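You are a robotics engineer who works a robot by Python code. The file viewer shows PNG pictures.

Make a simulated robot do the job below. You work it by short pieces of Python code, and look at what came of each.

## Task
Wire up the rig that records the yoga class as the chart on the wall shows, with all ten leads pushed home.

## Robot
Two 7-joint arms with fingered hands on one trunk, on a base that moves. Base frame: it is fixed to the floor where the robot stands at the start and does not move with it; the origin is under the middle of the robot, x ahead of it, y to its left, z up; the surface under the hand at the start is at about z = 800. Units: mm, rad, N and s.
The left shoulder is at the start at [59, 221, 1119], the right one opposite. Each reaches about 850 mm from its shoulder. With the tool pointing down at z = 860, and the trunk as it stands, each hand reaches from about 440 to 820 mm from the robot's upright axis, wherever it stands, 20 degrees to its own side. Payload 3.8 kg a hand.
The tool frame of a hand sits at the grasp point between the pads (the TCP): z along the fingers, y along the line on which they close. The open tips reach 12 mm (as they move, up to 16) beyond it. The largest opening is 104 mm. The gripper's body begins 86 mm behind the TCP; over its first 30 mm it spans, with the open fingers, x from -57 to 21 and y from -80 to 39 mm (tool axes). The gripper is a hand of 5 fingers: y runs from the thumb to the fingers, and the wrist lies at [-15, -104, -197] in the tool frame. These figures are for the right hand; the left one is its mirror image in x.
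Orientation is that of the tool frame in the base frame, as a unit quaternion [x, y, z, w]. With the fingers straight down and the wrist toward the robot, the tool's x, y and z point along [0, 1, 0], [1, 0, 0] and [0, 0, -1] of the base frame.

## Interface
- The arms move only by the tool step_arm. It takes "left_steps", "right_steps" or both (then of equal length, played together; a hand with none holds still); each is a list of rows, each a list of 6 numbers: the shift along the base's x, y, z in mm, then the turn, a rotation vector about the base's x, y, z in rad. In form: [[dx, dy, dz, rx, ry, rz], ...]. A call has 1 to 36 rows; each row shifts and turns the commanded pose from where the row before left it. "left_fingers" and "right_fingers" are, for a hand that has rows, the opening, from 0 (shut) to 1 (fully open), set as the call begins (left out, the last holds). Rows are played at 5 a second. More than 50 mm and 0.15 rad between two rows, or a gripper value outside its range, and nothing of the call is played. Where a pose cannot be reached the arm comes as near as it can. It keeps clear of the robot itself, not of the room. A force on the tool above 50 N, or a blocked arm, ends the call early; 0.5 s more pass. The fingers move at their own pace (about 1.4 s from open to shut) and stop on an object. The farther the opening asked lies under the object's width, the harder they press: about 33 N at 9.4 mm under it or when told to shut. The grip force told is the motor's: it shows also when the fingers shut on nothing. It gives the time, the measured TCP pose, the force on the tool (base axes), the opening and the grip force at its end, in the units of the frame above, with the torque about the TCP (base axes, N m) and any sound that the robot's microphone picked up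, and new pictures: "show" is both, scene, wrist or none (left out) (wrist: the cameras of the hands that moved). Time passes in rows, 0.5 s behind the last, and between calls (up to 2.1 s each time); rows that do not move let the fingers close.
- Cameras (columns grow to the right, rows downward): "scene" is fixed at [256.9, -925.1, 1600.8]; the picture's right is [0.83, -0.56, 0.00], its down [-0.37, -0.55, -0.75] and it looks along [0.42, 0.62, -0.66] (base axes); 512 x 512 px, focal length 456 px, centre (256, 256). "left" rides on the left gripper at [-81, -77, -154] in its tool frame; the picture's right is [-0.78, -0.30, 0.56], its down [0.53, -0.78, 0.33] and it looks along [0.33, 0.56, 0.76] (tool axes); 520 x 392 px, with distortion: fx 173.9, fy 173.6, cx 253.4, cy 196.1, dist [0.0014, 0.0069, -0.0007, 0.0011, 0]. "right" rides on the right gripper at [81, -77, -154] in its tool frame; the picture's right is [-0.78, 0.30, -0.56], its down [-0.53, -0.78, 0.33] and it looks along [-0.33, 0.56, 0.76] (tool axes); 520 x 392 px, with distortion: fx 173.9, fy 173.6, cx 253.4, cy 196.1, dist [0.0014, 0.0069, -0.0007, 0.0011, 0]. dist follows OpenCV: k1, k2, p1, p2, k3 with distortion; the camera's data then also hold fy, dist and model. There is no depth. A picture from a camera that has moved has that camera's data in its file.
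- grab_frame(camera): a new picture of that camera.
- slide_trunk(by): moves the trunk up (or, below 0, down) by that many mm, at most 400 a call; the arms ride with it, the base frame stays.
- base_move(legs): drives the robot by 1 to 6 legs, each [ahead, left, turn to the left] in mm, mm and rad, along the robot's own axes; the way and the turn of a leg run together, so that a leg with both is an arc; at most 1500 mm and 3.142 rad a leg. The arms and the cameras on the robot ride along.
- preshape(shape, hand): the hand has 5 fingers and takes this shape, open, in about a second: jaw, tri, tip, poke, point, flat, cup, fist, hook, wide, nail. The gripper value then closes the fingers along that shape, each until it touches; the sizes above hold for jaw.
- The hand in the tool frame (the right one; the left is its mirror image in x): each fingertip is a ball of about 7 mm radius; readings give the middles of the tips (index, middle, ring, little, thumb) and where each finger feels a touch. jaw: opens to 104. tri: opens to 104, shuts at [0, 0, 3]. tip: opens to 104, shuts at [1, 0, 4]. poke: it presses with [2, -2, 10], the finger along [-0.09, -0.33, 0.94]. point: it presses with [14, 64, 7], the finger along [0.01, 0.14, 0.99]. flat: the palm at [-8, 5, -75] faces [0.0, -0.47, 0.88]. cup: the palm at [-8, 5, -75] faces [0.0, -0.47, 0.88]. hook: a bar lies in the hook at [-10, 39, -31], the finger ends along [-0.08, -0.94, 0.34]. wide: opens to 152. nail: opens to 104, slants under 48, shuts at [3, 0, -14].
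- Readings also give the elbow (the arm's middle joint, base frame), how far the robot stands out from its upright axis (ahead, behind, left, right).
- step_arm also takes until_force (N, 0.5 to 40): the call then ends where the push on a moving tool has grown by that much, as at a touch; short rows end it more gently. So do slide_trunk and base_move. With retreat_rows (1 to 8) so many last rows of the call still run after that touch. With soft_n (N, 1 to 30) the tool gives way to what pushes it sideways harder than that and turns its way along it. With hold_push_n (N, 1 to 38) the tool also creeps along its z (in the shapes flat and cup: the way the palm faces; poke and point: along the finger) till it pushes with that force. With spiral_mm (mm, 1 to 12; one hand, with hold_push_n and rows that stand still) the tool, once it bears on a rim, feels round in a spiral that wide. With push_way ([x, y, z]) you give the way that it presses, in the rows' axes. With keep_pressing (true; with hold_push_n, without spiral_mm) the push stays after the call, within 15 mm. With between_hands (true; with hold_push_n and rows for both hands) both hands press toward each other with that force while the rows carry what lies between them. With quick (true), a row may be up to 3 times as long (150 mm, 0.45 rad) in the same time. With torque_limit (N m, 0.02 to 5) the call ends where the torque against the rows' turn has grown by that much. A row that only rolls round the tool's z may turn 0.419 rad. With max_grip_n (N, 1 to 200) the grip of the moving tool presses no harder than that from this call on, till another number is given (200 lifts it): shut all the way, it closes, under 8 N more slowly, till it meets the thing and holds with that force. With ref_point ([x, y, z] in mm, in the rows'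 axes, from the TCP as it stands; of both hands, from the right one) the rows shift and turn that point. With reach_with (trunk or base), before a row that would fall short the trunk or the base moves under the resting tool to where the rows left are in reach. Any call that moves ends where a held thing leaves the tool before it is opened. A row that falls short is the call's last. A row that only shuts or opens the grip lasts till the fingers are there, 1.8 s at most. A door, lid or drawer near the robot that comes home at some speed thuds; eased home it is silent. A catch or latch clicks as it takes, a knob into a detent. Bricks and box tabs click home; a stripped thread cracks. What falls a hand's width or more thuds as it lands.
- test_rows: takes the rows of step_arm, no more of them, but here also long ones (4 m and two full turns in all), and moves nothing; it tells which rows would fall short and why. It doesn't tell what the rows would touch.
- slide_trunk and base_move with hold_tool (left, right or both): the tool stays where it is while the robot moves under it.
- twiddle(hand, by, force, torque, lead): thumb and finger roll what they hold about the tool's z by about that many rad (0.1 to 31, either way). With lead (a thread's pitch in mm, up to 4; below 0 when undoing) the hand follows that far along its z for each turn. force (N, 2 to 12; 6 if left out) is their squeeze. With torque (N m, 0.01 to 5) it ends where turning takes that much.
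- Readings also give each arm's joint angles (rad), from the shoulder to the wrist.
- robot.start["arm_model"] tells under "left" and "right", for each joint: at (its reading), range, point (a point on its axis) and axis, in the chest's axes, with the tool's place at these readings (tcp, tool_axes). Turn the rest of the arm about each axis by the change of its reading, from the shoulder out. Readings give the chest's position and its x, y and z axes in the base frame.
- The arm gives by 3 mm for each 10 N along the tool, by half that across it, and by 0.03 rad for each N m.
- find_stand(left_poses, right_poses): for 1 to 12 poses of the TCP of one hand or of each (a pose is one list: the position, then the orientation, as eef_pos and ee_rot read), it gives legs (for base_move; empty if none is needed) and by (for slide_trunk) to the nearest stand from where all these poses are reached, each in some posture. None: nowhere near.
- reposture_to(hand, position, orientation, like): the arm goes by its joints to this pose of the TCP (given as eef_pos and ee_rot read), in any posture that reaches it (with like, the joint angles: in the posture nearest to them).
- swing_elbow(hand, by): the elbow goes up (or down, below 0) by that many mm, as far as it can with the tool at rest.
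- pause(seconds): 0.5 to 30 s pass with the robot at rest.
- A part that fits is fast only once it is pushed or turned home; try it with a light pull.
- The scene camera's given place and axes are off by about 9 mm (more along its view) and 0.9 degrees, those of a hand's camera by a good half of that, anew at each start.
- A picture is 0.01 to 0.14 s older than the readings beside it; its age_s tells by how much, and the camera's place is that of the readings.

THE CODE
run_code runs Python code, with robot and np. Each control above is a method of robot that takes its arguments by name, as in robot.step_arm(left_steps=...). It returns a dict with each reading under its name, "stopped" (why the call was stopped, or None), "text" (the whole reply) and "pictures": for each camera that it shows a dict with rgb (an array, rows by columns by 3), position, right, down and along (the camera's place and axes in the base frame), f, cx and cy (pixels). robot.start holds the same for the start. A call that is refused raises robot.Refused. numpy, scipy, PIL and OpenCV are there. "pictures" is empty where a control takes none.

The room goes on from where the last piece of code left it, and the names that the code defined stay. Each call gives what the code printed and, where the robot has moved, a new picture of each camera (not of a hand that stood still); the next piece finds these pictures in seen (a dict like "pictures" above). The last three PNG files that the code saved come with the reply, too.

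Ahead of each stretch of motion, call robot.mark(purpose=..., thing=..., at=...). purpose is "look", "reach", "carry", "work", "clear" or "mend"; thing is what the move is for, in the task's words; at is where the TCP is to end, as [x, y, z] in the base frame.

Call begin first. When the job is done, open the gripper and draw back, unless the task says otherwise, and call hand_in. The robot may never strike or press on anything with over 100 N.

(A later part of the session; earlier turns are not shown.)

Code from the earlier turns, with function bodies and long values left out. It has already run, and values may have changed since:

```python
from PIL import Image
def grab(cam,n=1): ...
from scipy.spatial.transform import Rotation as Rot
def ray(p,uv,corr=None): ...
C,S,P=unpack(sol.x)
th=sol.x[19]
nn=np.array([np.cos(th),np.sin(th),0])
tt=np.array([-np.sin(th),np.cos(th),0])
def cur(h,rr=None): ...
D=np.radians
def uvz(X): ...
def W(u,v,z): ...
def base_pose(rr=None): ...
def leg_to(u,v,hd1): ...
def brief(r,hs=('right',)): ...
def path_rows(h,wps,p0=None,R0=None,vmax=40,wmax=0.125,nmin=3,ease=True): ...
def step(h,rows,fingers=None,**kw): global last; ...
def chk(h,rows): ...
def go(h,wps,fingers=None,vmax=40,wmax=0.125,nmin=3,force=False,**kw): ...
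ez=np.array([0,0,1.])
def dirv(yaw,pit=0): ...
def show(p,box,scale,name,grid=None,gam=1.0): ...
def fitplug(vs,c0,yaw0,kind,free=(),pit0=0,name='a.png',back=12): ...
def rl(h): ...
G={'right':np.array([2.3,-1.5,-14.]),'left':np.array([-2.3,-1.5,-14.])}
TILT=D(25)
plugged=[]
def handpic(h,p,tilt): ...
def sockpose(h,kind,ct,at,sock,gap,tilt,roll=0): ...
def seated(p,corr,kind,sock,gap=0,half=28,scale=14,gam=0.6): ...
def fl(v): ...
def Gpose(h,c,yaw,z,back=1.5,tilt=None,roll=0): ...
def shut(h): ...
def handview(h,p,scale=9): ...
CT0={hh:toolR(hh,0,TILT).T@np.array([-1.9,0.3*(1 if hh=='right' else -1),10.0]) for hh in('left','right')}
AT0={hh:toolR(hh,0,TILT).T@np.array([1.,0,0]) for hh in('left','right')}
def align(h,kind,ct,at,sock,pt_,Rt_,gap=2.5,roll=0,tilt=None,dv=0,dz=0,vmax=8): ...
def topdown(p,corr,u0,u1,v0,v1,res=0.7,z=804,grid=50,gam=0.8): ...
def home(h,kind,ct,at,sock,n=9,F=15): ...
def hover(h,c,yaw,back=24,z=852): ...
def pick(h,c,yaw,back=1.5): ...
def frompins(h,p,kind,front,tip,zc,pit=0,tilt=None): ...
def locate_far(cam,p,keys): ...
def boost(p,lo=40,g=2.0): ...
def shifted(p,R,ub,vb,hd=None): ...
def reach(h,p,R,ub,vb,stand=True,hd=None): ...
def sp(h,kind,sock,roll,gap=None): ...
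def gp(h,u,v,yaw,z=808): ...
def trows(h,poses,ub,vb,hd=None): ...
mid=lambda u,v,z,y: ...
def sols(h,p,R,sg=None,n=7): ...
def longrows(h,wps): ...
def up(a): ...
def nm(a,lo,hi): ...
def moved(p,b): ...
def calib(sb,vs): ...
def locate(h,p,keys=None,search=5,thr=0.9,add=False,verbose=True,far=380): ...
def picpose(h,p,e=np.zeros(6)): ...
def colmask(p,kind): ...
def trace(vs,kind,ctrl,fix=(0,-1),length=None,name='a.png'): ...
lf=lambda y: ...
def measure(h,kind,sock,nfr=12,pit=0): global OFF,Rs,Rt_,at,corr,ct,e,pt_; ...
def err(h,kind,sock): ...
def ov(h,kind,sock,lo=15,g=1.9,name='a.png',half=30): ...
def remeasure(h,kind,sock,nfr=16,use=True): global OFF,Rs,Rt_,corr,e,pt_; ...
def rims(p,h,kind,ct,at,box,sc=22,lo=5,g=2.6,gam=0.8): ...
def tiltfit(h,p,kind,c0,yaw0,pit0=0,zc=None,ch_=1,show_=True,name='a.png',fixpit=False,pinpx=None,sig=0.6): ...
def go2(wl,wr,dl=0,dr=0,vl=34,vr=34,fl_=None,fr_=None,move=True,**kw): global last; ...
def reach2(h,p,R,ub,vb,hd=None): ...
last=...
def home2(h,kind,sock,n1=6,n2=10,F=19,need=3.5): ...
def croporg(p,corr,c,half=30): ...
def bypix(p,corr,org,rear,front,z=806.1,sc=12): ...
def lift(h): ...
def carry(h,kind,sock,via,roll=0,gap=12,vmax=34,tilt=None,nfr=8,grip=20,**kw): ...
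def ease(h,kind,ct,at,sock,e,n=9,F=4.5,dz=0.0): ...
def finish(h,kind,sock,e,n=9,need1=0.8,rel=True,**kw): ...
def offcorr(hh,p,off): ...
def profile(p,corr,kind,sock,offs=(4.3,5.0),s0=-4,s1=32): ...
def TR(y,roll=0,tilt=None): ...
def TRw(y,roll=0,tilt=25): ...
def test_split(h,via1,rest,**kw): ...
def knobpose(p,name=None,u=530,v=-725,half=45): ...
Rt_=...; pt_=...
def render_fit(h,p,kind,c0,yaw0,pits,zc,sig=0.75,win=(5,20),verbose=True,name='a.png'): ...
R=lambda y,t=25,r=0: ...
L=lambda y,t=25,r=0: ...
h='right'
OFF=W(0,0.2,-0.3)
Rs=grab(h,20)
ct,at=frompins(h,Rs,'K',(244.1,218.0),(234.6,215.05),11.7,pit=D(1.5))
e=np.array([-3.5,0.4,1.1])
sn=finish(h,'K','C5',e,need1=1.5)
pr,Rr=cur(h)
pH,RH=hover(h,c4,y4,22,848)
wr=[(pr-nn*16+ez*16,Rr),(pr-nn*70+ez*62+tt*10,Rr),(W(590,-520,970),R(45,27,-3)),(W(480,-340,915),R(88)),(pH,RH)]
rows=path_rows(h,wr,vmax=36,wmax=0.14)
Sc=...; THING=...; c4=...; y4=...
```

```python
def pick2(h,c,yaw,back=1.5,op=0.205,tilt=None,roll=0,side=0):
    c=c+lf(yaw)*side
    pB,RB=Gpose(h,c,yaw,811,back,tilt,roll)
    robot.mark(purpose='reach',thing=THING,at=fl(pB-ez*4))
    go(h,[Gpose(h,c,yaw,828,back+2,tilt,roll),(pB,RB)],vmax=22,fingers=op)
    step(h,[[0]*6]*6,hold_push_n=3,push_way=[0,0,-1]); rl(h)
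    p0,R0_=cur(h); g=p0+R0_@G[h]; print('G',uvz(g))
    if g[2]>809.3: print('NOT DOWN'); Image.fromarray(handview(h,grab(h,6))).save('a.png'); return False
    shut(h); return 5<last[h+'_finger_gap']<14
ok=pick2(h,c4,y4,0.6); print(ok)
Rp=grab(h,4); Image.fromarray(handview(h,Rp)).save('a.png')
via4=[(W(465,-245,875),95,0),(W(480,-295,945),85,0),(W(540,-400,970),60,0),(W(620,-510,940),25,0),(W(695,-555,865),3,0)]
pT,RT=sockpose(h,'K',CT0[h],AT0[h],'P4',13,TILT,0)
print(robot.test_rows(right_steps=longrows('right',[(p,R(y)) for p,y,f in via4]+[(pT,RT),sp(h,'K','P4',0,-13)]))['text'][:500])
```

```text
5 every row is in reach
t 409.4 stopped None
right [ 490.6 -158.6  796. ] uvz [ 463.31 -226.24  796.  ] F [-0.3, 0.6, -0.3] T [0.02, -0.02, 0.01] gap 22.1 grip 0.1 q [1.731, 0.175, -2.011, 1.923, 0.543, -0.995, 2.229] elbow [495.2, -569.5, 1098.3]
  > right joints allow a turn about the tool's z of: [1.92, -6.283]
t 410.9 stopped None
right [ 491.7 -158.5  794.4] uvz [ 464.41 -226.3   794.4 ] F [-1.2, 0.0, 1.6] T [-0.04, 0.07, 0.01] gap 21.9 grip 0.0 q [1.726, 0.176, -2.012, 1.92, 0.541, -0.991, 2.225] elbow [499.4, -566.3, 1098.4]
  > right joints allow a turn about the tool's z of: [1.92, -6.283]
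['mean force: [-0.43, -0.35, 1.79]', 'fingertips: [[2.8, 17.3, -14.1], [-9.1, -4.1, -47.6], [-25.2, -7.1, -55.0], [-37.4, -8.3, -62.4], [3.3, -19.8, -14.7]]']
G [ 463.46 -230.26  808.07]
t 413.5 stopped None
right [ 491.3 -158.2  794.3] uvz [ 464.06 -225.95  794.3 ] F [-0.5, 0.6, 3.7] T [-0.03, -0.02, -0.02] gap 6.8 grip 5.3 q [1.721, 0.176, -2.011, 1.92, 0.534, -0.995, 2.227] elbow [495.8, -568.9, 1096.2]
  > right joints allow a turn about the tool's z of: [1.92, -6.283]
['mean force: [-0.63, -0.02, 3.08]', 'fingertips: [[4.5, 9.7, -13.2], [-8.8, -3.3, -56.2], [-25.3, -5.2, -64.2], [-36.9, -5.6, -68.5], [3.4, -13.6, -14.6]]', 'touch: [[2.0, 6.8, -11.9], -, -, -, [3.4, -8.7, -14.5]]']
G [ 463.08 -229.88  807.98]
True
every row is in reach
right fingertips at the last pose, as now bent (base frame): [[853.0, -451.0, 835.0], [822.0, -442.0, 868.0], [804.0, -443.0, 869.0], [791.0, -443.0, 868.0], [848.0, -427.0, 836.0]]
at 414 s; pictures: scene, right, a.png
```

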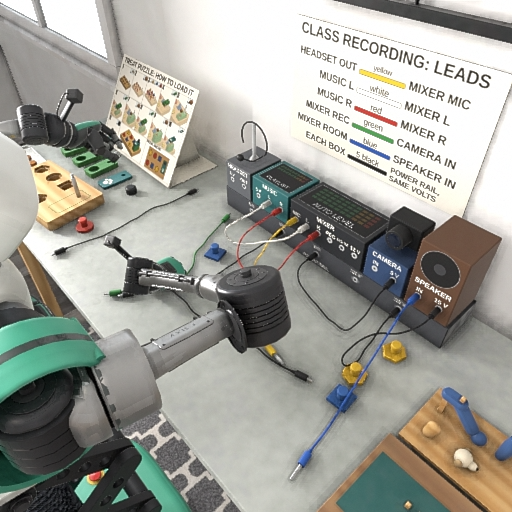

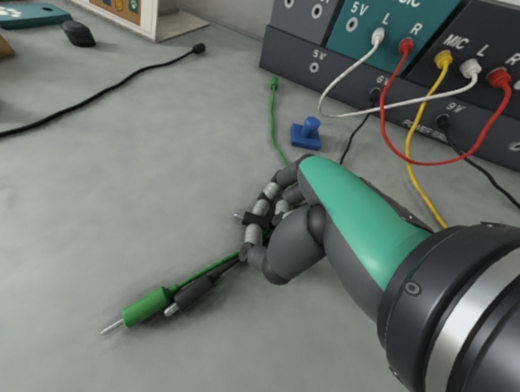

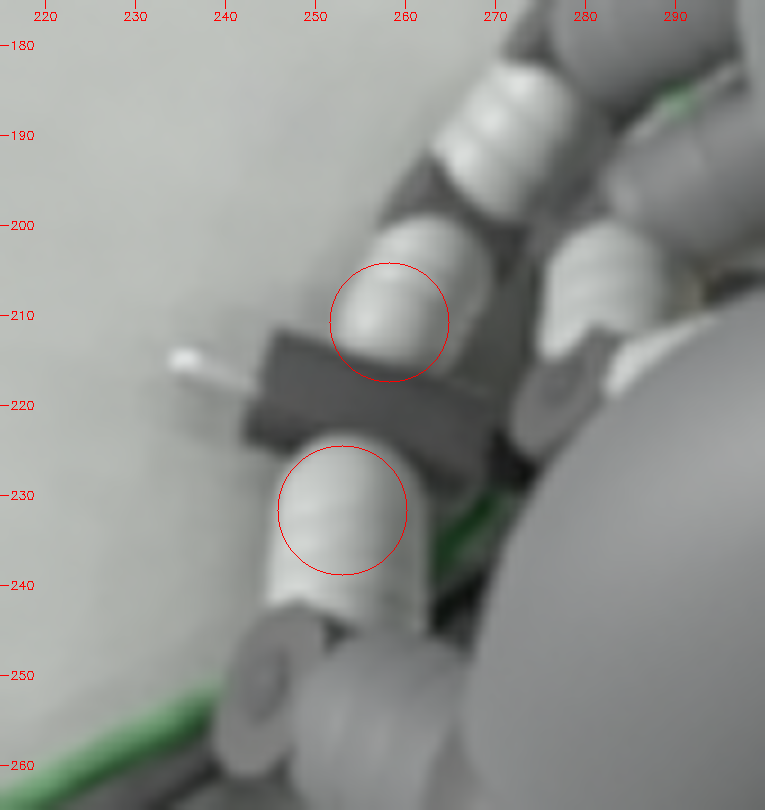

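```python
ok=carry(h,'K','P4',via4,roll=0,gap=13,wmax=0.14)
Rs=grab(h,16)
q,Rl=handpic(h,Rs,TILT); cl=Rl@ct; al=Rl@at
o=render_fit(h,Rs,'K',cl[:2],np.arctan2(al[1],al[0]),[-6,-3,0,4,8,12],11.7,name='b.png')
```

```text
t 414.6 stopped None
right [ 490.8 -159.6  812.7] uvz [ 463.37 -227.26  812.7 ] F [-0.1, -0.7, -0.3] T [-0.01, -0.01, 0.01] gap 6.3 grip 5.2 q [1.751, 0.19, -1.979, 1.948, 0.581, -1.012, 2.201] elbow [497.7, -572.7, 1104.8]
  > right joints allow a turn about the tool's z of: [1.745, -6.283]
['fingertips: [[4.3, 7.9, -13.6], [-8.7, -3.3, -58.7], [-25.3, -4.3, -66.3], [-36.7, -5.2, -70.0], [3.4, -13.6, -14.6]]', 'touch: [[2.9, 5.3, -12.8], -, -, -, [2.6, -7.7, -13.7]]']
21 every row is in reach
t 419.3 stopped None
right [ 829.5 -444.1  822.9] uvz [ 758.53 -556.71  822.9 ] F [0.0, -0.1, 0.0] T [0.03, 0.02, -0.04] gap 5.4 grip 9.2 q [1.682, 0.192, -1.909, 0.93, 0.993, -1.487, 2.604] elbow [497.1, -574.7, 1086.1]
  > right joints allow a turn about the tool's z of: [0.524, -3.665]
['fingertips: [[3.2, 9.4, -12.7], [-8.8, -1.5, -58.8], [-25.5, -4.1, -65.4], [-38.8, -4.5, -71.1], [2.3, -13.4, -14.9]]', 'touch: [[3.5, 4.9, -12.7], -, -, -, [3.7, -8.4, -14.2]]']
locate ['XREC', 'XROOM', 'X12', 'CIN', 'P4'] true - reading (uvz) [-0.35  0.39 -0.62] res 0.16
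OFF [-0.39  1.08  0.02]
in hand (level frame) [-1.15  0.08 11.7 ] rel G [ 2.68 -1.42 -1.96] yaw 4.1 rms 0.34
tip - socket (u,v,z) [-10.78   2.37  -0.76] axis yaw,pitch [ 3.95 -0.22]
-6 cost 10080 x,y [-1.47  0.44] yaw 0.1 dr 0.41
-3 cost 9557 x,y [-1.22  0.49] yaw 1.4 dr 0.4
0 cost 9149 x,y [-0.97  0.52] yaw 2.7 dr 0.37
4 cost 8762 x,y [-1.03  0.61] yaw 4.2 dr 0.47
8 cost 10471 x,y [-1.01  0.68] yaw 5.8 dr 0.4
12 cost 14544 x,y [-0.86  0.91] yaw 6.4 dr 0.23
at 419 s; pictures: scene, right, a.png, b.png
```

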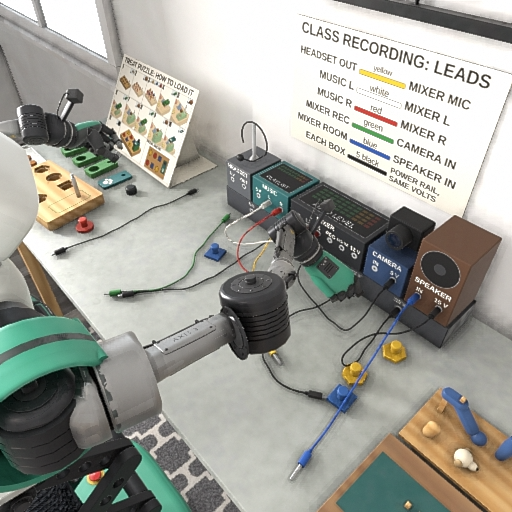

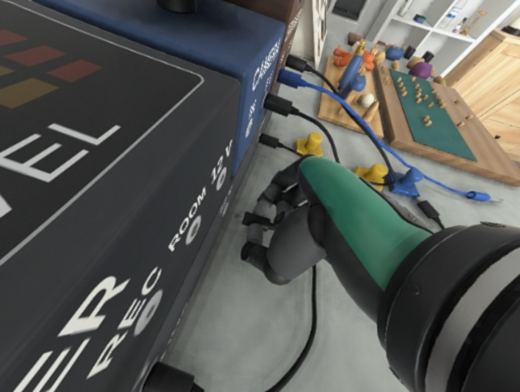

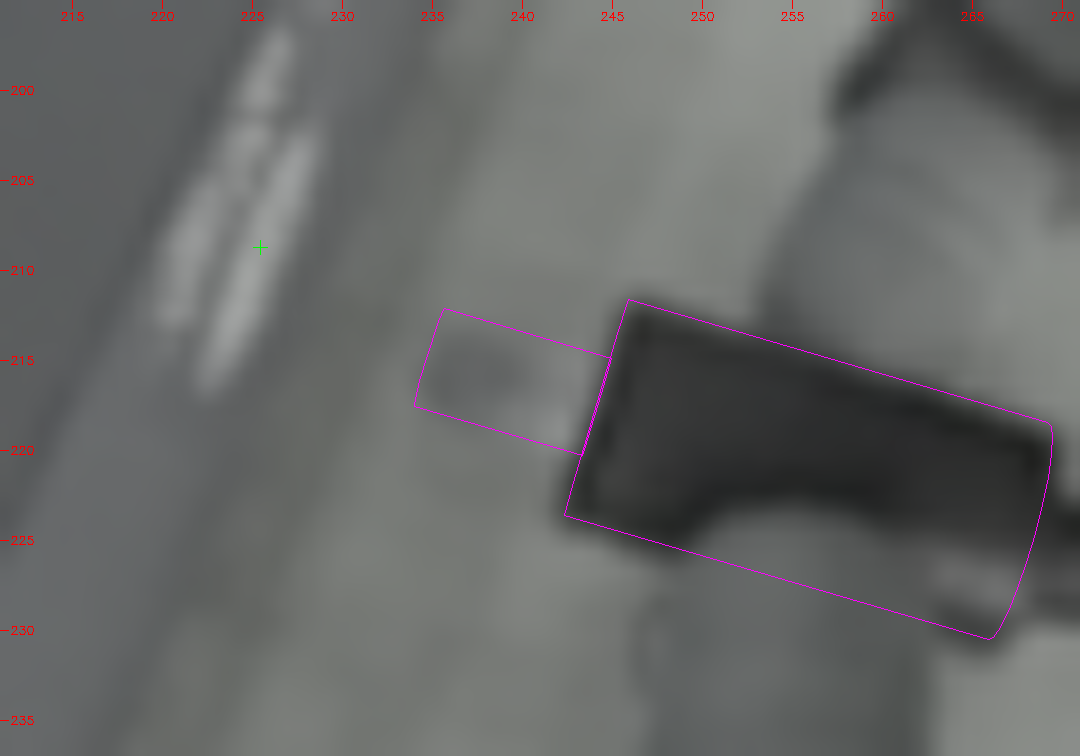

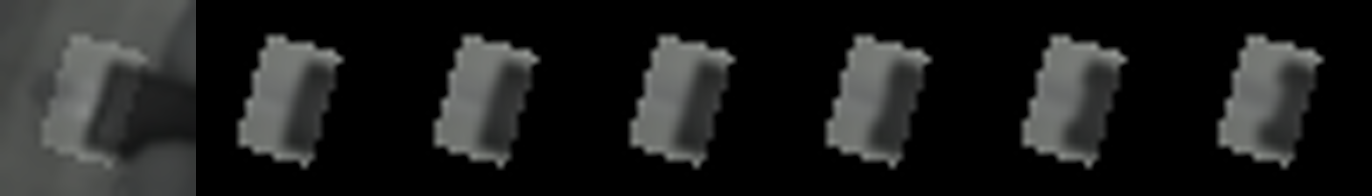

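```python
ct,at=frompins(h,Rs,'K',(244.1,217.95),(234.7,215.1),11.7,pit=D(1.0))
e=err(h,'K','P4')
align(h,'K',ct,at,'P4',pt_,Rt_,gap=3.5,roll=0)
remeasure(h,'K','P4',10)
```

```text
pin length 9.6 centre [-1.23  0.57 11.7 ] yaw 4.0
tip - socket (u,v,z) [-10.85   2.84  -0.39] axis yaw,pitch [3.89 0.77]
t 420.6 stopped None
right [ 836.6 -443.7  823.5] uvz [ 765.62 -557.32  823.5 ] F [0.2, -0.1, 0.2] T [0.02, -0.01, 0.01] gap 5.4 grip 8.6 q [1.66, 0.12, -1.888, 0.782, 1.012, -1.506, 2.576] elbow [491.8, -548.2, 1080.2]
  > right joints allow a turn about the tool's z of: [0.349, -3.491]
locate ['XREC', 'XROOM', 'X12', 'CIN'] true - reading (uvz) [-0.85 -0.55  0.34] res 0.24
new OFF [-0.41  0.7   0.48] old [-0.39  1.08  0.02]
tip - socket (u,v,z) [-4.03  0.11  0.68] axis yaw,pitch [0.05 0.05]
at 421 s; pictures: scene, right, a.png
```

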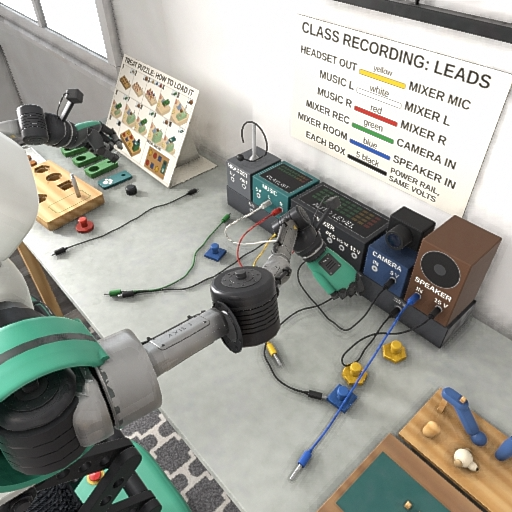

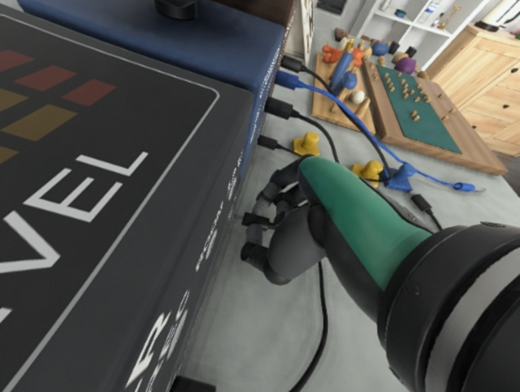

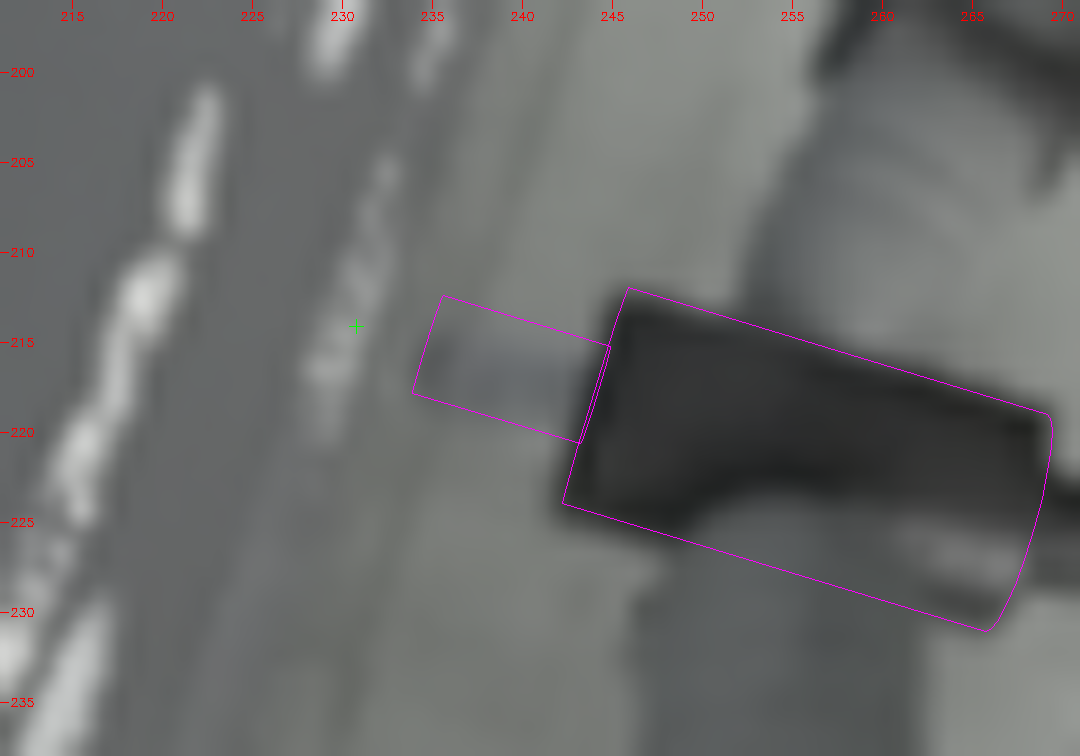

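```python
e=np.array([-4.0,0.55,0.6]); sn=finish(h,'K','P4',e,need1=1.5); print(sn,plugged)
```

```text
t 422.8 stopped None
right [ 842.4 -443.5  822.7] uvz [ 771.39 -557.94  822.7 ] F [-4.1, 0.4, 0.7] T [0.01, -0.04, 0.0] gap 5.8 grip 10.4 q [1.648, 0.087, -1.885, 0.712, 1.011, -1.487, 2.545] elbow [490.4, -540.5, 1079.2]
  > right joints allow a turn about the tool's z of: [0.175, -3.491]
['mean force: [-1.68, -0.2, -0.07]', 'fingertips: [[4.3, 9.3, -13.4], [-8.8, -1.5, -58.8], [-24.8, -4.0, -65.0], [-37.4, -4.4, -70.2], [2.3, -13.4, -14.9]]', 'touch: [[2.5, 4.3, -13.3], -, -, -, [3.2, -8.6, -14.1]]']
tip by readings [ 2.52 -0.17 -0.11]
t 424.4 stopped None
right [ 845.9 -444.1  822.9] uvz [ 774.77 -559.02  822.9 ] F [-6.6, -1.6, 0.1] T [0.03, -0.11, 0.05] gap 5.7 grip 13.3 q [1.641, 0.068, -1.881, 0.67, 1.011, -1.477, 2.525] elbow [492.5, -536.4, 1076.0]
  > right joints allow a turn about the tool's z of: [0.175, -3.316]
['mean force: [-5.85, -0.44, -0.25]', 'fingertips: [[3.2, 8.9, -13.3], [-8.8, -1.5, -58.8], [-24.8, -4.0, -65.0], [-37.4, -4.4, -70.2], [1.2, -13.2, -14.4]]', 'touch: [[3.0, 5.6, -13.0], -, -, -, [3.4, -7.6, -12.6]]']
tip by readings [ 5.88 -1.25  0.13]
t 426.7 stopped None
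right [ 851.5 -441.8  822.8] uvz [ 780.64 -557.54  822.8 ] F [-16.6, -3.0, -0.4] T [0.03, -0.2, -0.03] gap 6.4 grip 20.0 q [1.618, 0.002, -1.874, 0.532, 1.012, -1.447, 2.466] elbow [483.0, -519.8, 1070.9]
  > right joints allow a turn about the tool's z of: [0.0, -3.316]
  > heard: snap
['mean force: [-12.4, -1.81, 0.04]', 'fingertips: [[4.1, 9.0, -13.7], [-8.8, -1.5, -58.8], [-24.8, -4.0, -65.0], [-37.4, -4.4, -70.2], [0.2, -12.1, -15.9]]', 'touch: [[4.3, 4.3, -11.8], -, -, -, [2.5, -8.3, -14.6]]']
tip by readings [11.82  0.23 -0.09]
snap True
t 428.0 stopped None
right [ 848.4 -441.2  822.8] uvz [ 777.65 -556.51  822.8 ] F [4.1, 3.7, -0.4] T [-0.03, 0.06, 0.03] gap 4.9 grip 20.2 q [1.635, 0.056, -1.871, 0.641, 1.004, -1.473, 2.508] elbow [491.1, -530.7, 1075.9]
  > right joints allow a turn about the tool's z of: [0.175, -3.316]
moved back 3.0 mean F [-0.7, 1.21, -0.29]
t 429.6 stopped None
right [ 847.9 -443.   822.1] uvz [ 776.9  -558.22  822.1 ] F [0.0, 0.0, 0.1] T [0.0, -0.03, -0.02] gap 25.5 grip 0.1 q [1.634, 0.061, -1.868, 0.651, 0.998, -1.477, 2.513] elbow [489.0, -535.1, 1073.9]
  > right joints allow a turn about the tool's z of: [0.175, -3.316]
True ['P3', 'P2', 'MR', 'XMIC', 'XL', 'XR', 'P5', 'S15', 'SIN', 'ML', 'C5', 'P4']
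at 430 s; pictures: scene, right
```

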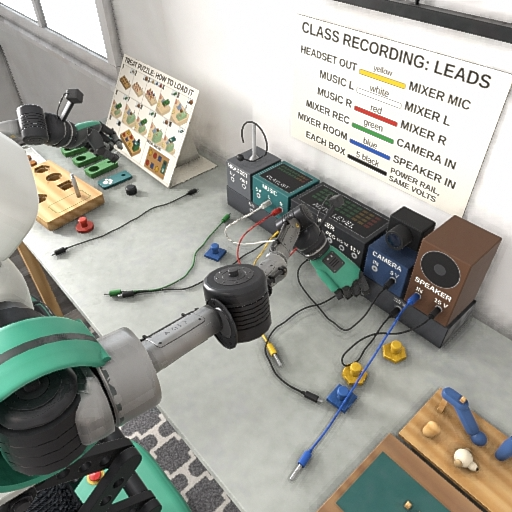

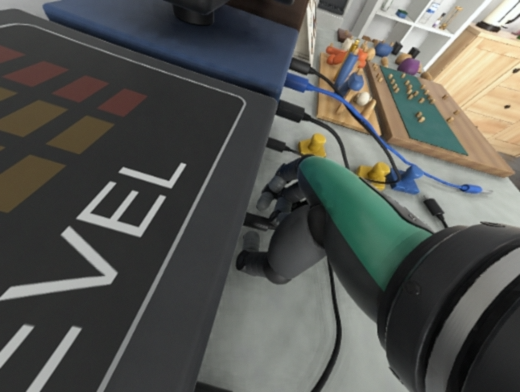

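```python
print([l for l in last['text'].split('\n') if l.startswith(('stands','robot x','trunk'))])
Sc=grab('scene',10); show(Sc,(0,200,160,420),5,'a.png',grid=20,gam=0.7)
for px in [(22,250),(40,285),(55,310)]:
    o_,d_=ray(Sc,px,C['scene']); print(px,[uvz(o_+d_*(uu-o_@nn)/(d_@nn)).round(0) for uu in (300,330,360)])
print(uvz(np.r_[base_pose()[0],0]),base_pose()[1]-th)
```

```text
['trunk travel left (down, up): [-197.0, 259.0]', 'robot x, y, heading: [111.0, -377.4, 0.146]', 'stands out: [728.0, 362.0, 577.0, 333.0]']
(22, 250) [array([300., 402., 594.]), array([330., 639., 421.]), array([360., 877., 247.])]
(40, 285) [array([300., 371., 451.]), array([330., 603., 253.]), array([360., 835.,  54.])]
(55, 310) [array([300., 300., 380.]), array([330., 520., 169.]), array([360., 739., -42.])]
[  56.63 -389.29    0.  ] 0.004030078383495783
at 430 s; pictures: a.png
```

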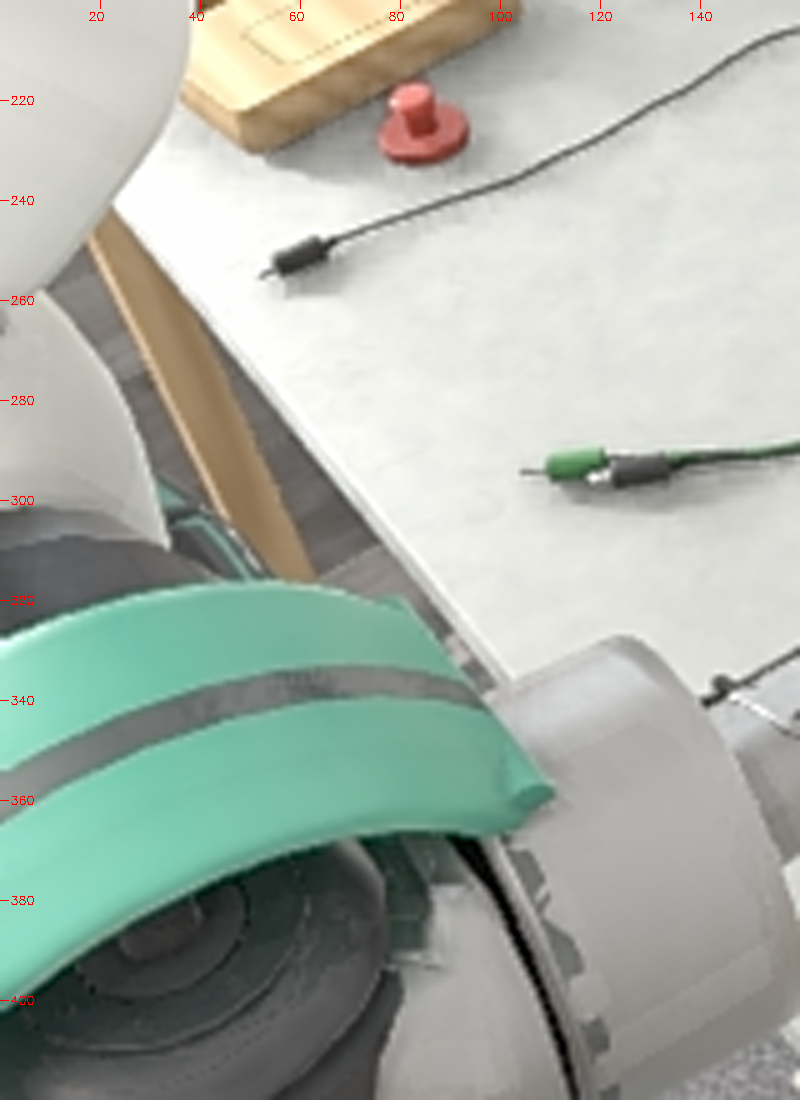

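```python
cG,yG,_,_=fitplug([(Sc,C['scene'])],W(740,-142,806.5),th+D(20),'G',back=3,name='b.png')
pr,Rr=cur(h)
wr=[(pr-nn*16+ez*16,Rr),(pr-nn*65+ez*70+tt*8,Rr),(W(655,-470,960),R(10))]
robot.mark(purpose='clear',thing=THING,at=fl(wr[-1][0]))
r=go(h,wr,vmax=34)
THING='green lead'
robot.mark(purpose='reach',thing=THING,at=fl(Gpose(h,cG,yG,808)[0]))
last=robot.base_move(legs=[leg_to(55,-120,th)]); brief(last,('left','right'))
print(uvz(np.r_[base_pose()[0],0]),base_pose()[1]-th)
pH,RH=hover(h,cG,yG,24,850)
print(robot.test_rows(right_steps=longrows(h,[(pH,RH),Gpose(h,cG,yG,806)]))['text'][:300])
if not last['stopped']:
    r=go(h,[(W(690,-165,900),R(17)),(pH,RH)],vmax=32)
    Rp=grab(h,6)
    cG,yG,_,_=fitplug([(Rp,C[h])],cG,yG,'G',back=-3)
```

```text
plug G uvz [ 737.44 -144.68  806.5 ] yaw rel 20.9 pit 0.0 {'L': 24.5, 'D': 13.0, 'pl': 15.0, 'pd': 3.5} rms 0.29
9 every row is in reach
t 431.9 stopped None
right [ 714.1 -374.1  961.8] uvz [ 654.16 -471.13  961.8 ] F [0.6, -0.1, 0.4] T [-0.02, 0.0, -0.01] gap 25.5 grip 0.0 q [1.922, 0.34, -1.751, 1.576, 1.07, -1.836, 2.71] elbow [492.7, -615.9, 1159.6]
  > right joints allow a turn about the tool's z of: [0.524, -2.269]
t 434.4 stopped None
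left [ 497.8  331.3 1030.5] uvz [ 539.57  257.74 1030.5 ] F [0.2, -0.4, -1.0] T [-0.01, -0.02, -0.02] gap 25.1 grip 0.0 q [1.644, 1.847, -1.321, 2.354, -2.147, 1.011, -1.232] elbow [12.9, 397.8, 1131.8]
right [ 674.5 -109.   959.5] uvz [ 652.37 -203.09  959.5 ] F [-0.3, -0.5, -0.2] T [0.0, 0.02, 0.0] gap 25.5 grip 0.1 q [1.92, 0.34, -1.751, 1.576, 1.07, -1.834, 2.71] elbow [451.1, -352.6, 1162.3]
[  57.72 -119.44    0.  ] -0.00031165186000170486
every row is in reach
right fingertips at the last pose, as now bent (base frame): [[760.0, -59.0, 811.0], [728.0, -50.0, 836.0], [711.0, -56.0, 836.0], [698.0, -60.0, 838.0], [741.0, -23.0, 812.0]]
7 every row is in reach
t 436.9 stopped None
right [735.4 -50.2 841.3] uvz [ 720.96 -153.47  841.3 ] F [-0.4, -0.6, 0.8] T [0.01, 0.0, -0.02] gap 25.5 grip 0.0 q [1.707, 0.119, -1.85, 1.169, 0.894, -1.485, 2.543] elbow [452.4, -289.5, 1096.6]
  > right joints allow a turn about the tool's z of: [0.873, -3.665]
plug G uvz [ 738.29 -141.43  806.5 ] yaw rel 19.4 pit 0.0 {'L': 24.5, 'D': 13.0, 'pl': 15.0, 'pd': 3.5} rms 0.15
at 437 s; pictures: scene, right, left, b.png, a.png
```

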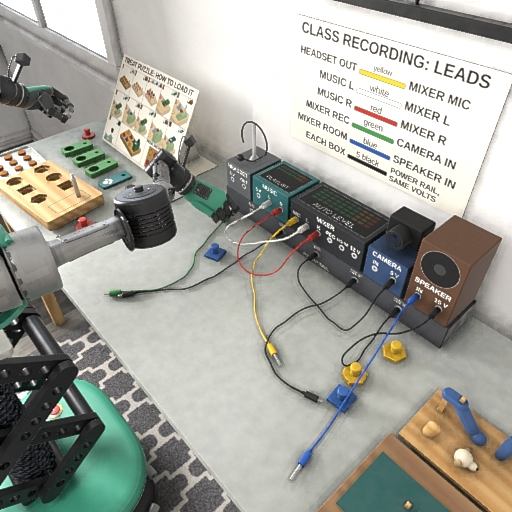

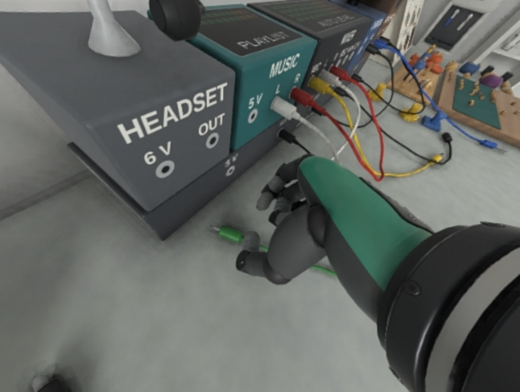

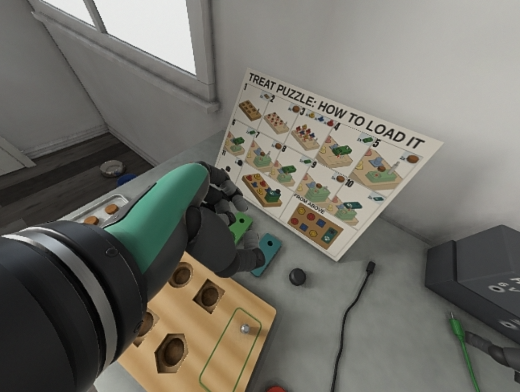

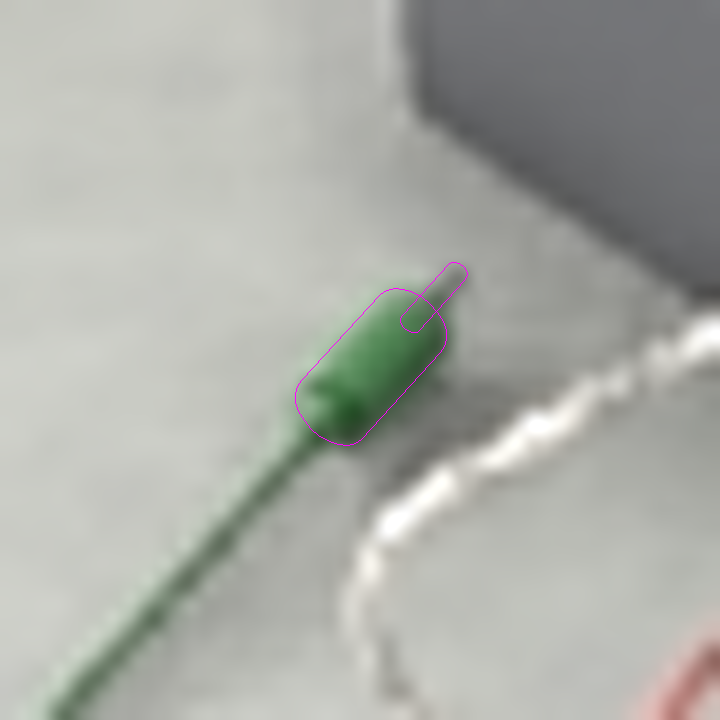

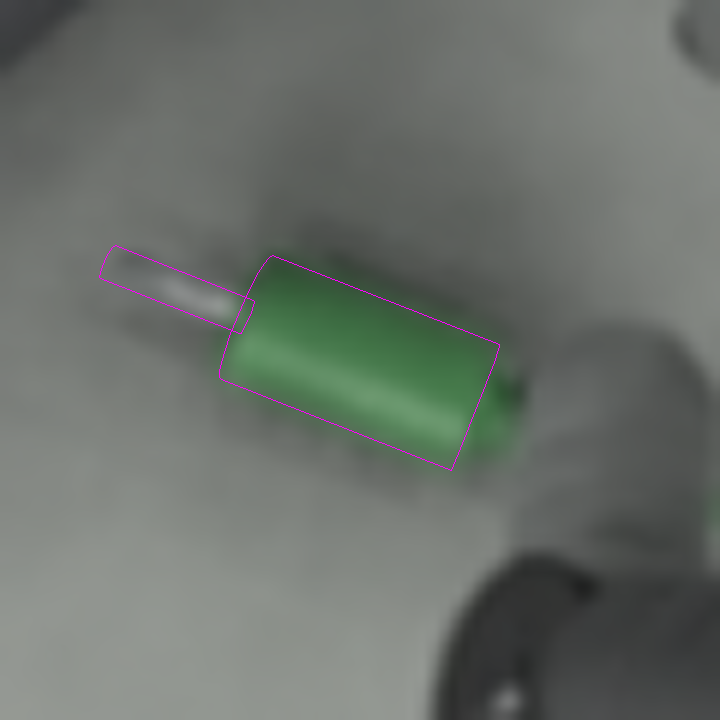

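```python
corr,p1,R1_=locate(h,Rp); pb,Rb=picpose(h,Rp); print('OFF',uvz(p1-pb))
viaG=[(W(733,-144,868),19,26,0),(W(730,-148,955),15,33,0),(W(733,-175,1030),5,42,0),(W(728,-300,1040),-15,43,2),(W(712,-440,1015),-20,39,7),(W(702,-482,948),-6,29,14),(W(722,-469,895),0,25,18)]
pT,RT=sockpose(h,'G',CT0[h],AT0[h],'XREC',13,TILT,D(18)); print(uvz(pT))
wG=[(p,R(y,t,r)) for p,y,t,r in viaG]+[(pT,RT)]
pk=Gpose(h,cG,yG,808)
print(robot.test_rows(right_steps=longrows(h,[pk]+wG+[sp(h,'G','XREC',18,-18)]))['text'][:500])
rows=path_rows(h,wG,p0=pk[0],R0=pk[1],vmax=34); 
p,Rr=pk[0].copy(),pk[1].copy(); n_=W(378,-192,806); Lc=np.linalg.norm(cG-dirv(yG)*12-n_)+22; print('Lc',Lc)
for i,r_ in enumerate(rows):
    p=p+r_[:3]; Rr=Rot.from_rotvec(r_[3:]).as_matrix()@Rr; rear=p+Rr@(CT0[h]-AT0[h]*12)
    d=rear-n_; hl=np.sqrt(Lc**2-d[2]**2); dh=np.linalg.norm(d[:2])
    if dh>hl: n_[:2]+=d[:2]/dh*(dh-hl)
    if i%2==0 or i==len(rows)-1: print(i,uvz(rear).round(0),'Gn rear',uvz(n_).round(0),'slack',round(Lc-np.linalg.norm(rear-n_)))
rear=S['XREC']-nn*25; print('final slack',Lc-np.linalg.norm(rear-n_))
```

```text
locate ['H5', 'M5', 'P1'] true - reading (uvz) [ 0.05 -1.45  0.59] res 0.12
OFF [ 0.41 -1.54  0.11]
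[ 751.33 -467.32  889.27]
every row is in reach
right fingertips at the last pose, as now bent (base frame): [[839.0, -376.0, 896.0], [813.0, -365.0, 927.0], [795.0, -365.0, 929.0], [782.0, -365.0, 931.0], [834.0, -338.0, 910.0]]
Lc 374.0718992339921
0 [ 726. -147.  817.] Gn rear [ 378. -192.  806.] slack 23
2 [ 720. -148.  873.] Gn rear [ 378. -192.  806.] slack 23
4 [ 716. -150.  937.] Gn rear [ 378. -192.  806.] slack 9
6 [ 715. -159. 1006.] Gn rear [ 400. -190.  806.] slack 0
8 [ 716. -191. 1040.] Gn rear [ 424. -189.  806.] slack 0
10 [ 714. -257. 1046.] Gn rear [ 435. -191.  806.] slack 0
12 [ 708. -326. 1046.] Gn rear [ 451. -198.  806.] slack 0
14 [ 701. -396. 1035.] Gn rear [ 470. -211.  806.] slack 0
16 [ 694. -447. 1016.] Gn rear [ 481. -222.  806.] slack 0
18 [ 687. -481.  968.] Gn rear [ 481. -222.  806.] slack 6
20 [ 705. -473.  908.] Gn rear [ 481. -222.  806.] slack 23
22 [ 737. -471.  900.] Gn rear [ 481. -222.  806.] slack 5
final slack -14.382765456476534
at 437 s; pictures: scene
```

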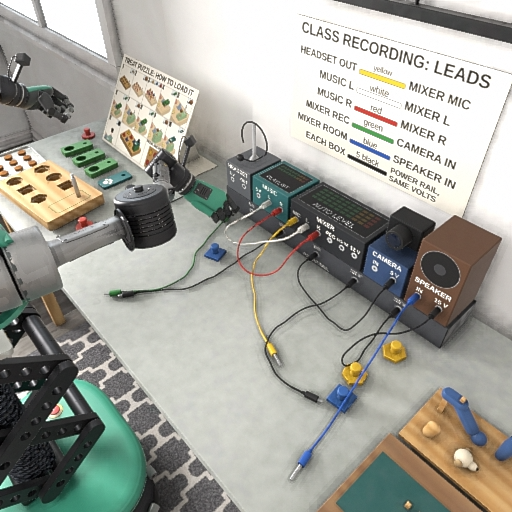

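```python
def carry2(h,kind,sock,wps,roll=0,gap=13,vmax=34,nfr=10,grip=20,**kw):
    pT,RT=sockpose(h,kind,CT0[h],AT0[h],sock,gap,TILT,roll); pT=pT-OFF
    robot.mark(purpose='carry',thing=THING,at=fl(pT))
    gp_=lift(h)
    if not 4<gp_<14: print('LOST'); return False
    if go(h,list(wps)+[(pT,RT)],vmax=vmax,fingers=0.0,max_grip_n=grip,**kw) is None: return False
    rl(h); measure(h,kind,sock,nfr); return True
OFF=W(0,-0.5,0)
viaG=[(W(733,-144,868),19,26,0),(W(730,-148,955),15,33,0),(W(733,-178,1032),5,42,0),(W(731,-320,1044),-16,43,2),(W(726,-465,1034),-22,42,7),(W(700,-482,950),-7,30,14),(W(720,-469,896),0,25,18)]
wG=[(p,R(y,t,r)) for p,y,t,r in viaG]
t=robot.test_rows(right_steps=longrows(h,[pk]+wG+[(pT,RT)]))['text']; print(t[:200])
if 'every row is in reach' in t:
    ok=pick(h,cG,yG,1.7); print(ok)
    Rp=grab(h,4); Image.fromarray(handview(h,Rp)).save('c.png')
    if ok: ok=carry2(h,'G','XREC',wG,roll=D(18),wmax=0.14,vmax=32)
```

```text
every row is in reach
right fingertips at the last pose, as now bent (base frame): [[808.0, -381.0, 896.0], [782.0, -369.0, 927.0], [764.0, -369.0, 929.0], [751.0, -370.0, 931.0], [803.0, -343.0, 910.
5 every row is in reach
t 438.3 stopped None
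right [752.6 -35.1 797.4] uvz [ 740.12 -140.95  797.4 ] F [1.3, 0.0, 0.2] T [0.0, -0.03, -0.01] gap 25.5 grip 0.1 q [1.597, -0.028, -1.876, 0.881, 0.874, -1.384, 2.515] elbow [441.8, -244.9, 1065.1]
  > right joints allow a turn about the tool's z of: [0.349, -3.142]
t 439.7 stopped None
right [752.2 -35.7 794.3] uvz [ 739.64 -141.49  794.3 ] F [-0.2, 0.8, 3.6] T [0.03, 0.06, -0.02] gap 25.6 grip 0.0 q [1.59, -0.031, -1.876, 0.874, 0.869, -1.377, 2.515] elbow [438.3, -241.5, 1062.4]
  > right joints allow a turn about the tool's z of: [0.349, -3.142]
['mean force: [-0.08, 0.15, 1.24]', 'fingertips: [[1.7, 19.9, -14.4], [-9.0, -3.5, -47.0], [-24.9, -6.6, -55.5], [-36.7, -8.9, -61.3], [3.6, -21.8, -15.3]]', 'touch: [[-3.3, 22.2, -7.6], -, -, -, [-2.0, -23.4, -6.8]]']
G [ 735.49 -141.44  807.95]
t 441.2 stopped None
right [753.3 -36.  792.1] uvz [ 740.68 -141.94  792.1 ] F [1.0, -0.9, 3.7] T [-0.04, 0.0, 0.07] gap 9.5 grip 5.0 q [1.59, -0.031, -1.878, 0.873, 0.869, -1.377, 2.515] elbow [438.3, -241.5, 1062.4]
  > right joints allow a turn about the tool's z of: [0.349, -3.142]
['mean force: [0.09, 0.12, 2.69]', 'fingertips: [[2.8, 10.2, -13.6], [-9.1, -3.6, -49.8], [-25.1, -6.3, -58.8], [-36.1, -8.0, -65.2], [2.6, -12.2, -15.9]]', 'touch: [[1.1, 8.3, -11.6], -, -, -, [2.4, -8.1, -14.1]]']
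G [ 736.53 -141.81  805.75]
True
t 442.3 stopped None
right [753.2 -36.6 811.1] uvz [ 740.5  -142.52  811.1 ] F [-0.4, 0.2, -0.5] T [-0.05, 0.0, 0.0] gap 7.5 grip 5.1 q [1.62, -0.009, -1.855, 0.92, 0.874, -1.412, 2.506] elbow [443.0, -252.7, 1073.4]
  > right joints allow a turn about the tool's z of: [0.524, -3.142]
['fingertips: [[4.4, 10.3, -14.5], [-7.9, -2.0, -58.3], [-25.5, -5.2, -65.2], [-37.0, -6.2, -70.0], [3.2, -12.5, -14.8]]', 'touch: [[2.5, 5.1, -13.8], -, -, -, [2.8, -8.1, -14.4]]']
24 every row is in reach
t 447.7 stopped None
right [ 810.  -355.7  890.7] uvz [ 751.7  -466.44  890.7 ] F [0.0, -0.3, -0.2] T [-0.01, 0.02, -0.02] gap 6.4 grip 9.3 q [1.763, 0.777, -1.707, 1.196, 1.14, -1.3, 2.279] elbow [415.7, -472.4, 1115.7]
  > right joints allow a turn about the tool's z of: [0.698, -2.793]
['fingertips: [[2.4, 8.4, -13.3], [-8.0, -1.9, -59.2], [-24.9, -3.6, -66.0], [-37.4, -6.0, -71.0], [5.0, -14.0, -15.1]]', 'touch: [[3.6, 5.2, -13.3], -, -, -, [2.8, -8.1, -13.8]]']
locate ['XREC', 'XROOM', 'X12', 'CIN'] true - reading (uvz) [-0.58 -0.79  0.04] res 0.08
OFF [-0.42 -0.85  0.7 ]
in hand (level frame) [-0.3   1.46 11.7 ] rel G [ 3.53 -0.04 -1.96] yaw -3.6 rms 0.15
tip - socket (u,v,z) [-11.19   0.05   1.26] axis yaw,pitch [-2.97 -1.37]
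at 448 s; pictures: scene, right, c.png, a.png
```

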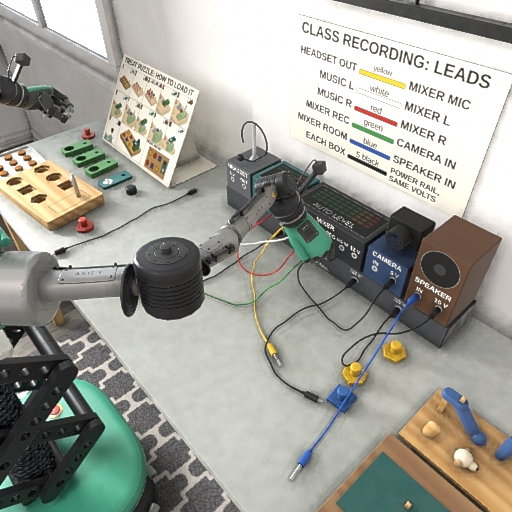

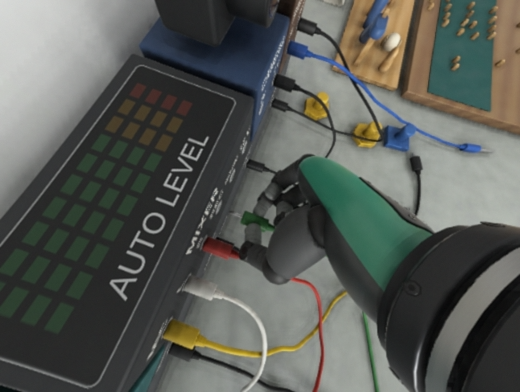

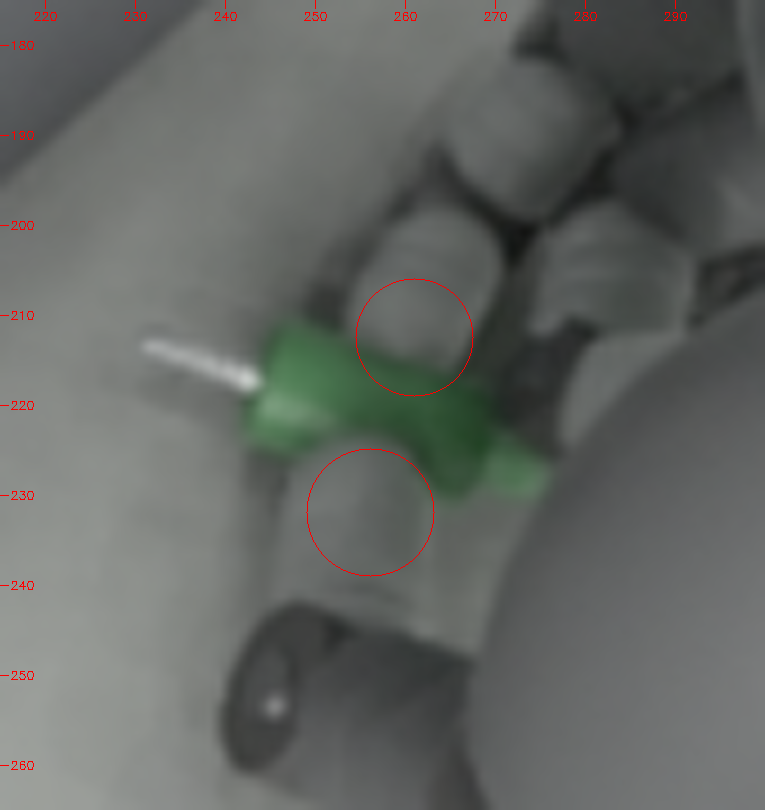

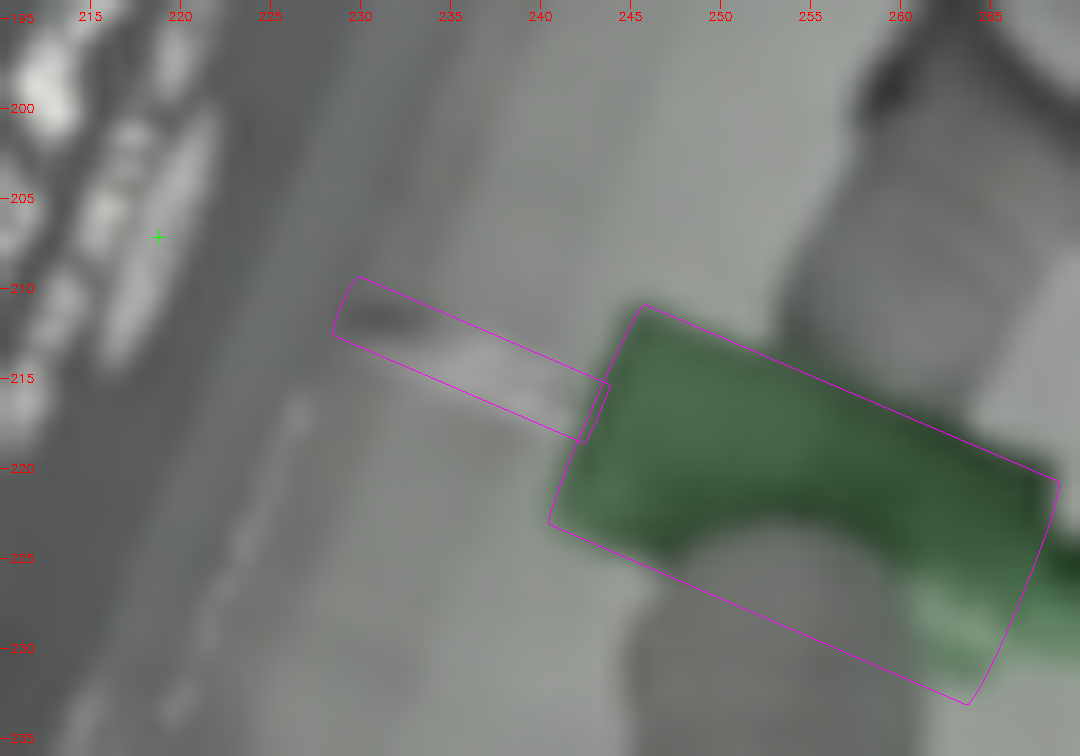

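```python
Rs=grab(h,20)
q,Rl=handpic(h,Rs,TILT); cl=Rl@ct; al=Rl@at
o=render_fit(h,Rs,'G',cl[:2],np.arctan2(al[1],al[0]),[-8,-4,0,3,6,10],11.7,name='b.png')
show(boost(Rs,40,2.2),(222,200,277,240),18,'c.png',grid=5,gam=0.9)
```

```text
-8 cost 3820 x,y [-0.42  1.15] yaw -6.0 dr 0.22
-4 cost 3800 x,y [-0.17  1.13] yaw -4.1 dr 0.18
0 cost 4285 x,y [0.2  1.17] yaw -2.2 dr 0.15
3 cost 4792 x,y [0.51 1.22] yaw -1.1 dr 0.13
6 cost 6169 x,y [0.68 1.28] yaw -0.0 dr 0.13
10 cost 9483 x,y [0.25 1.52] yaw 0.2 dr 0.04
at 448 s; pictures: b.png, c.png
```

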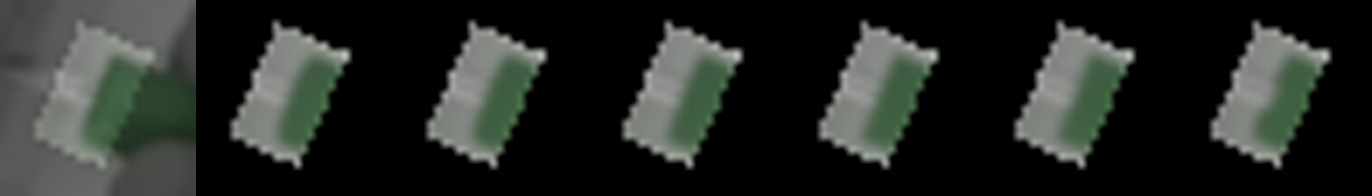

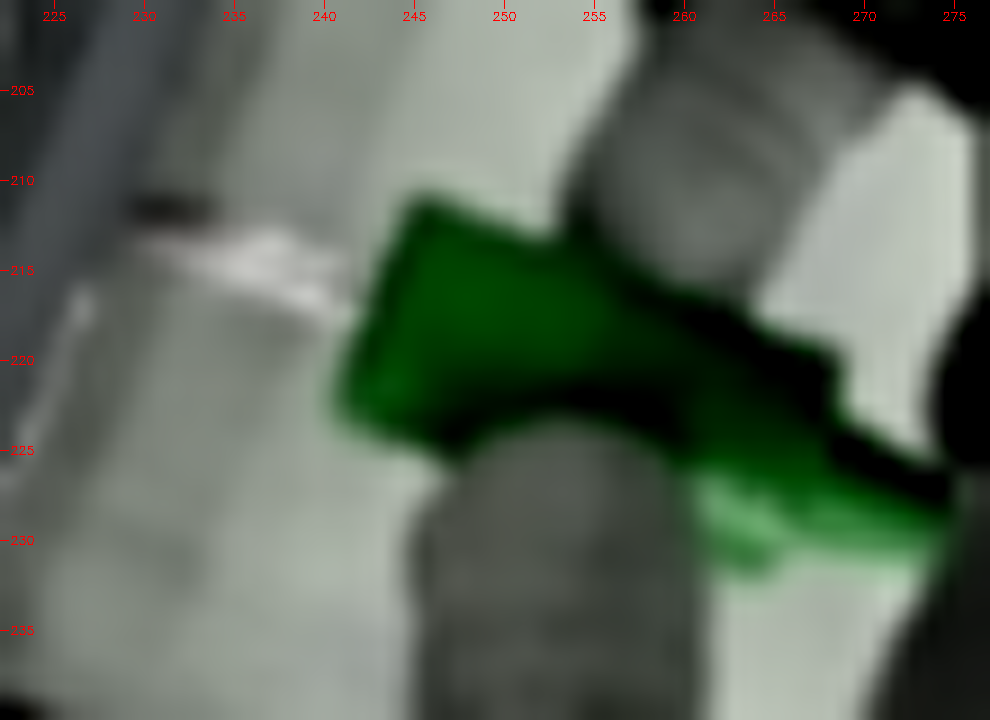

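```python
ct,at=frompins(h,Rs,'G',(243.0,217.0),(229.2,211.7),11.7,pit=D(-0.5))
e=err(h,'G','XREC')
align(h,'G',ct,at,'XREC',pt_,Rt_,gap=3.5,roll=D(18))
remeasure(h,'G','XREC',10)
```

```text
pin length 14.6 centre [-0.15  0.98 11.7 ] yaw -1.3
tip - socket (u,v,z) [-11.     0.72   1.22] axis yaw,pitch [-0.61 -1.14]
t 448.9 stopped None
right [ 818.2 -355.8  887.5] uvz [ 759.8 -467.7  887.5] F [-0.7, 0.1, -0.2] T [-0.03, 0.01, -0.05] gap 6.4 grip 9.2 q [1.752, 0.764, -1.703, 1.171, 1.129, -1.272, 2.271] elbow [416.2, -469.0, 1114.8]
  > right joints allow a turn about the tool's z of: [0.698, -2.793]
locate ['XREC', 'XROOM'] true - reading (uvz) [-1.07 -0.2   1.2 ] res 0.05
new OFF [-0.91  0.98  0.19] old [-0.42 -0.85  0.7 ]
tip - socket (u,v,z) [-3.32 -0.63 -0.05] axis yaw,pitch [-0.12 -0.07]
at 449 s; pictures: scene, right, a.png
```

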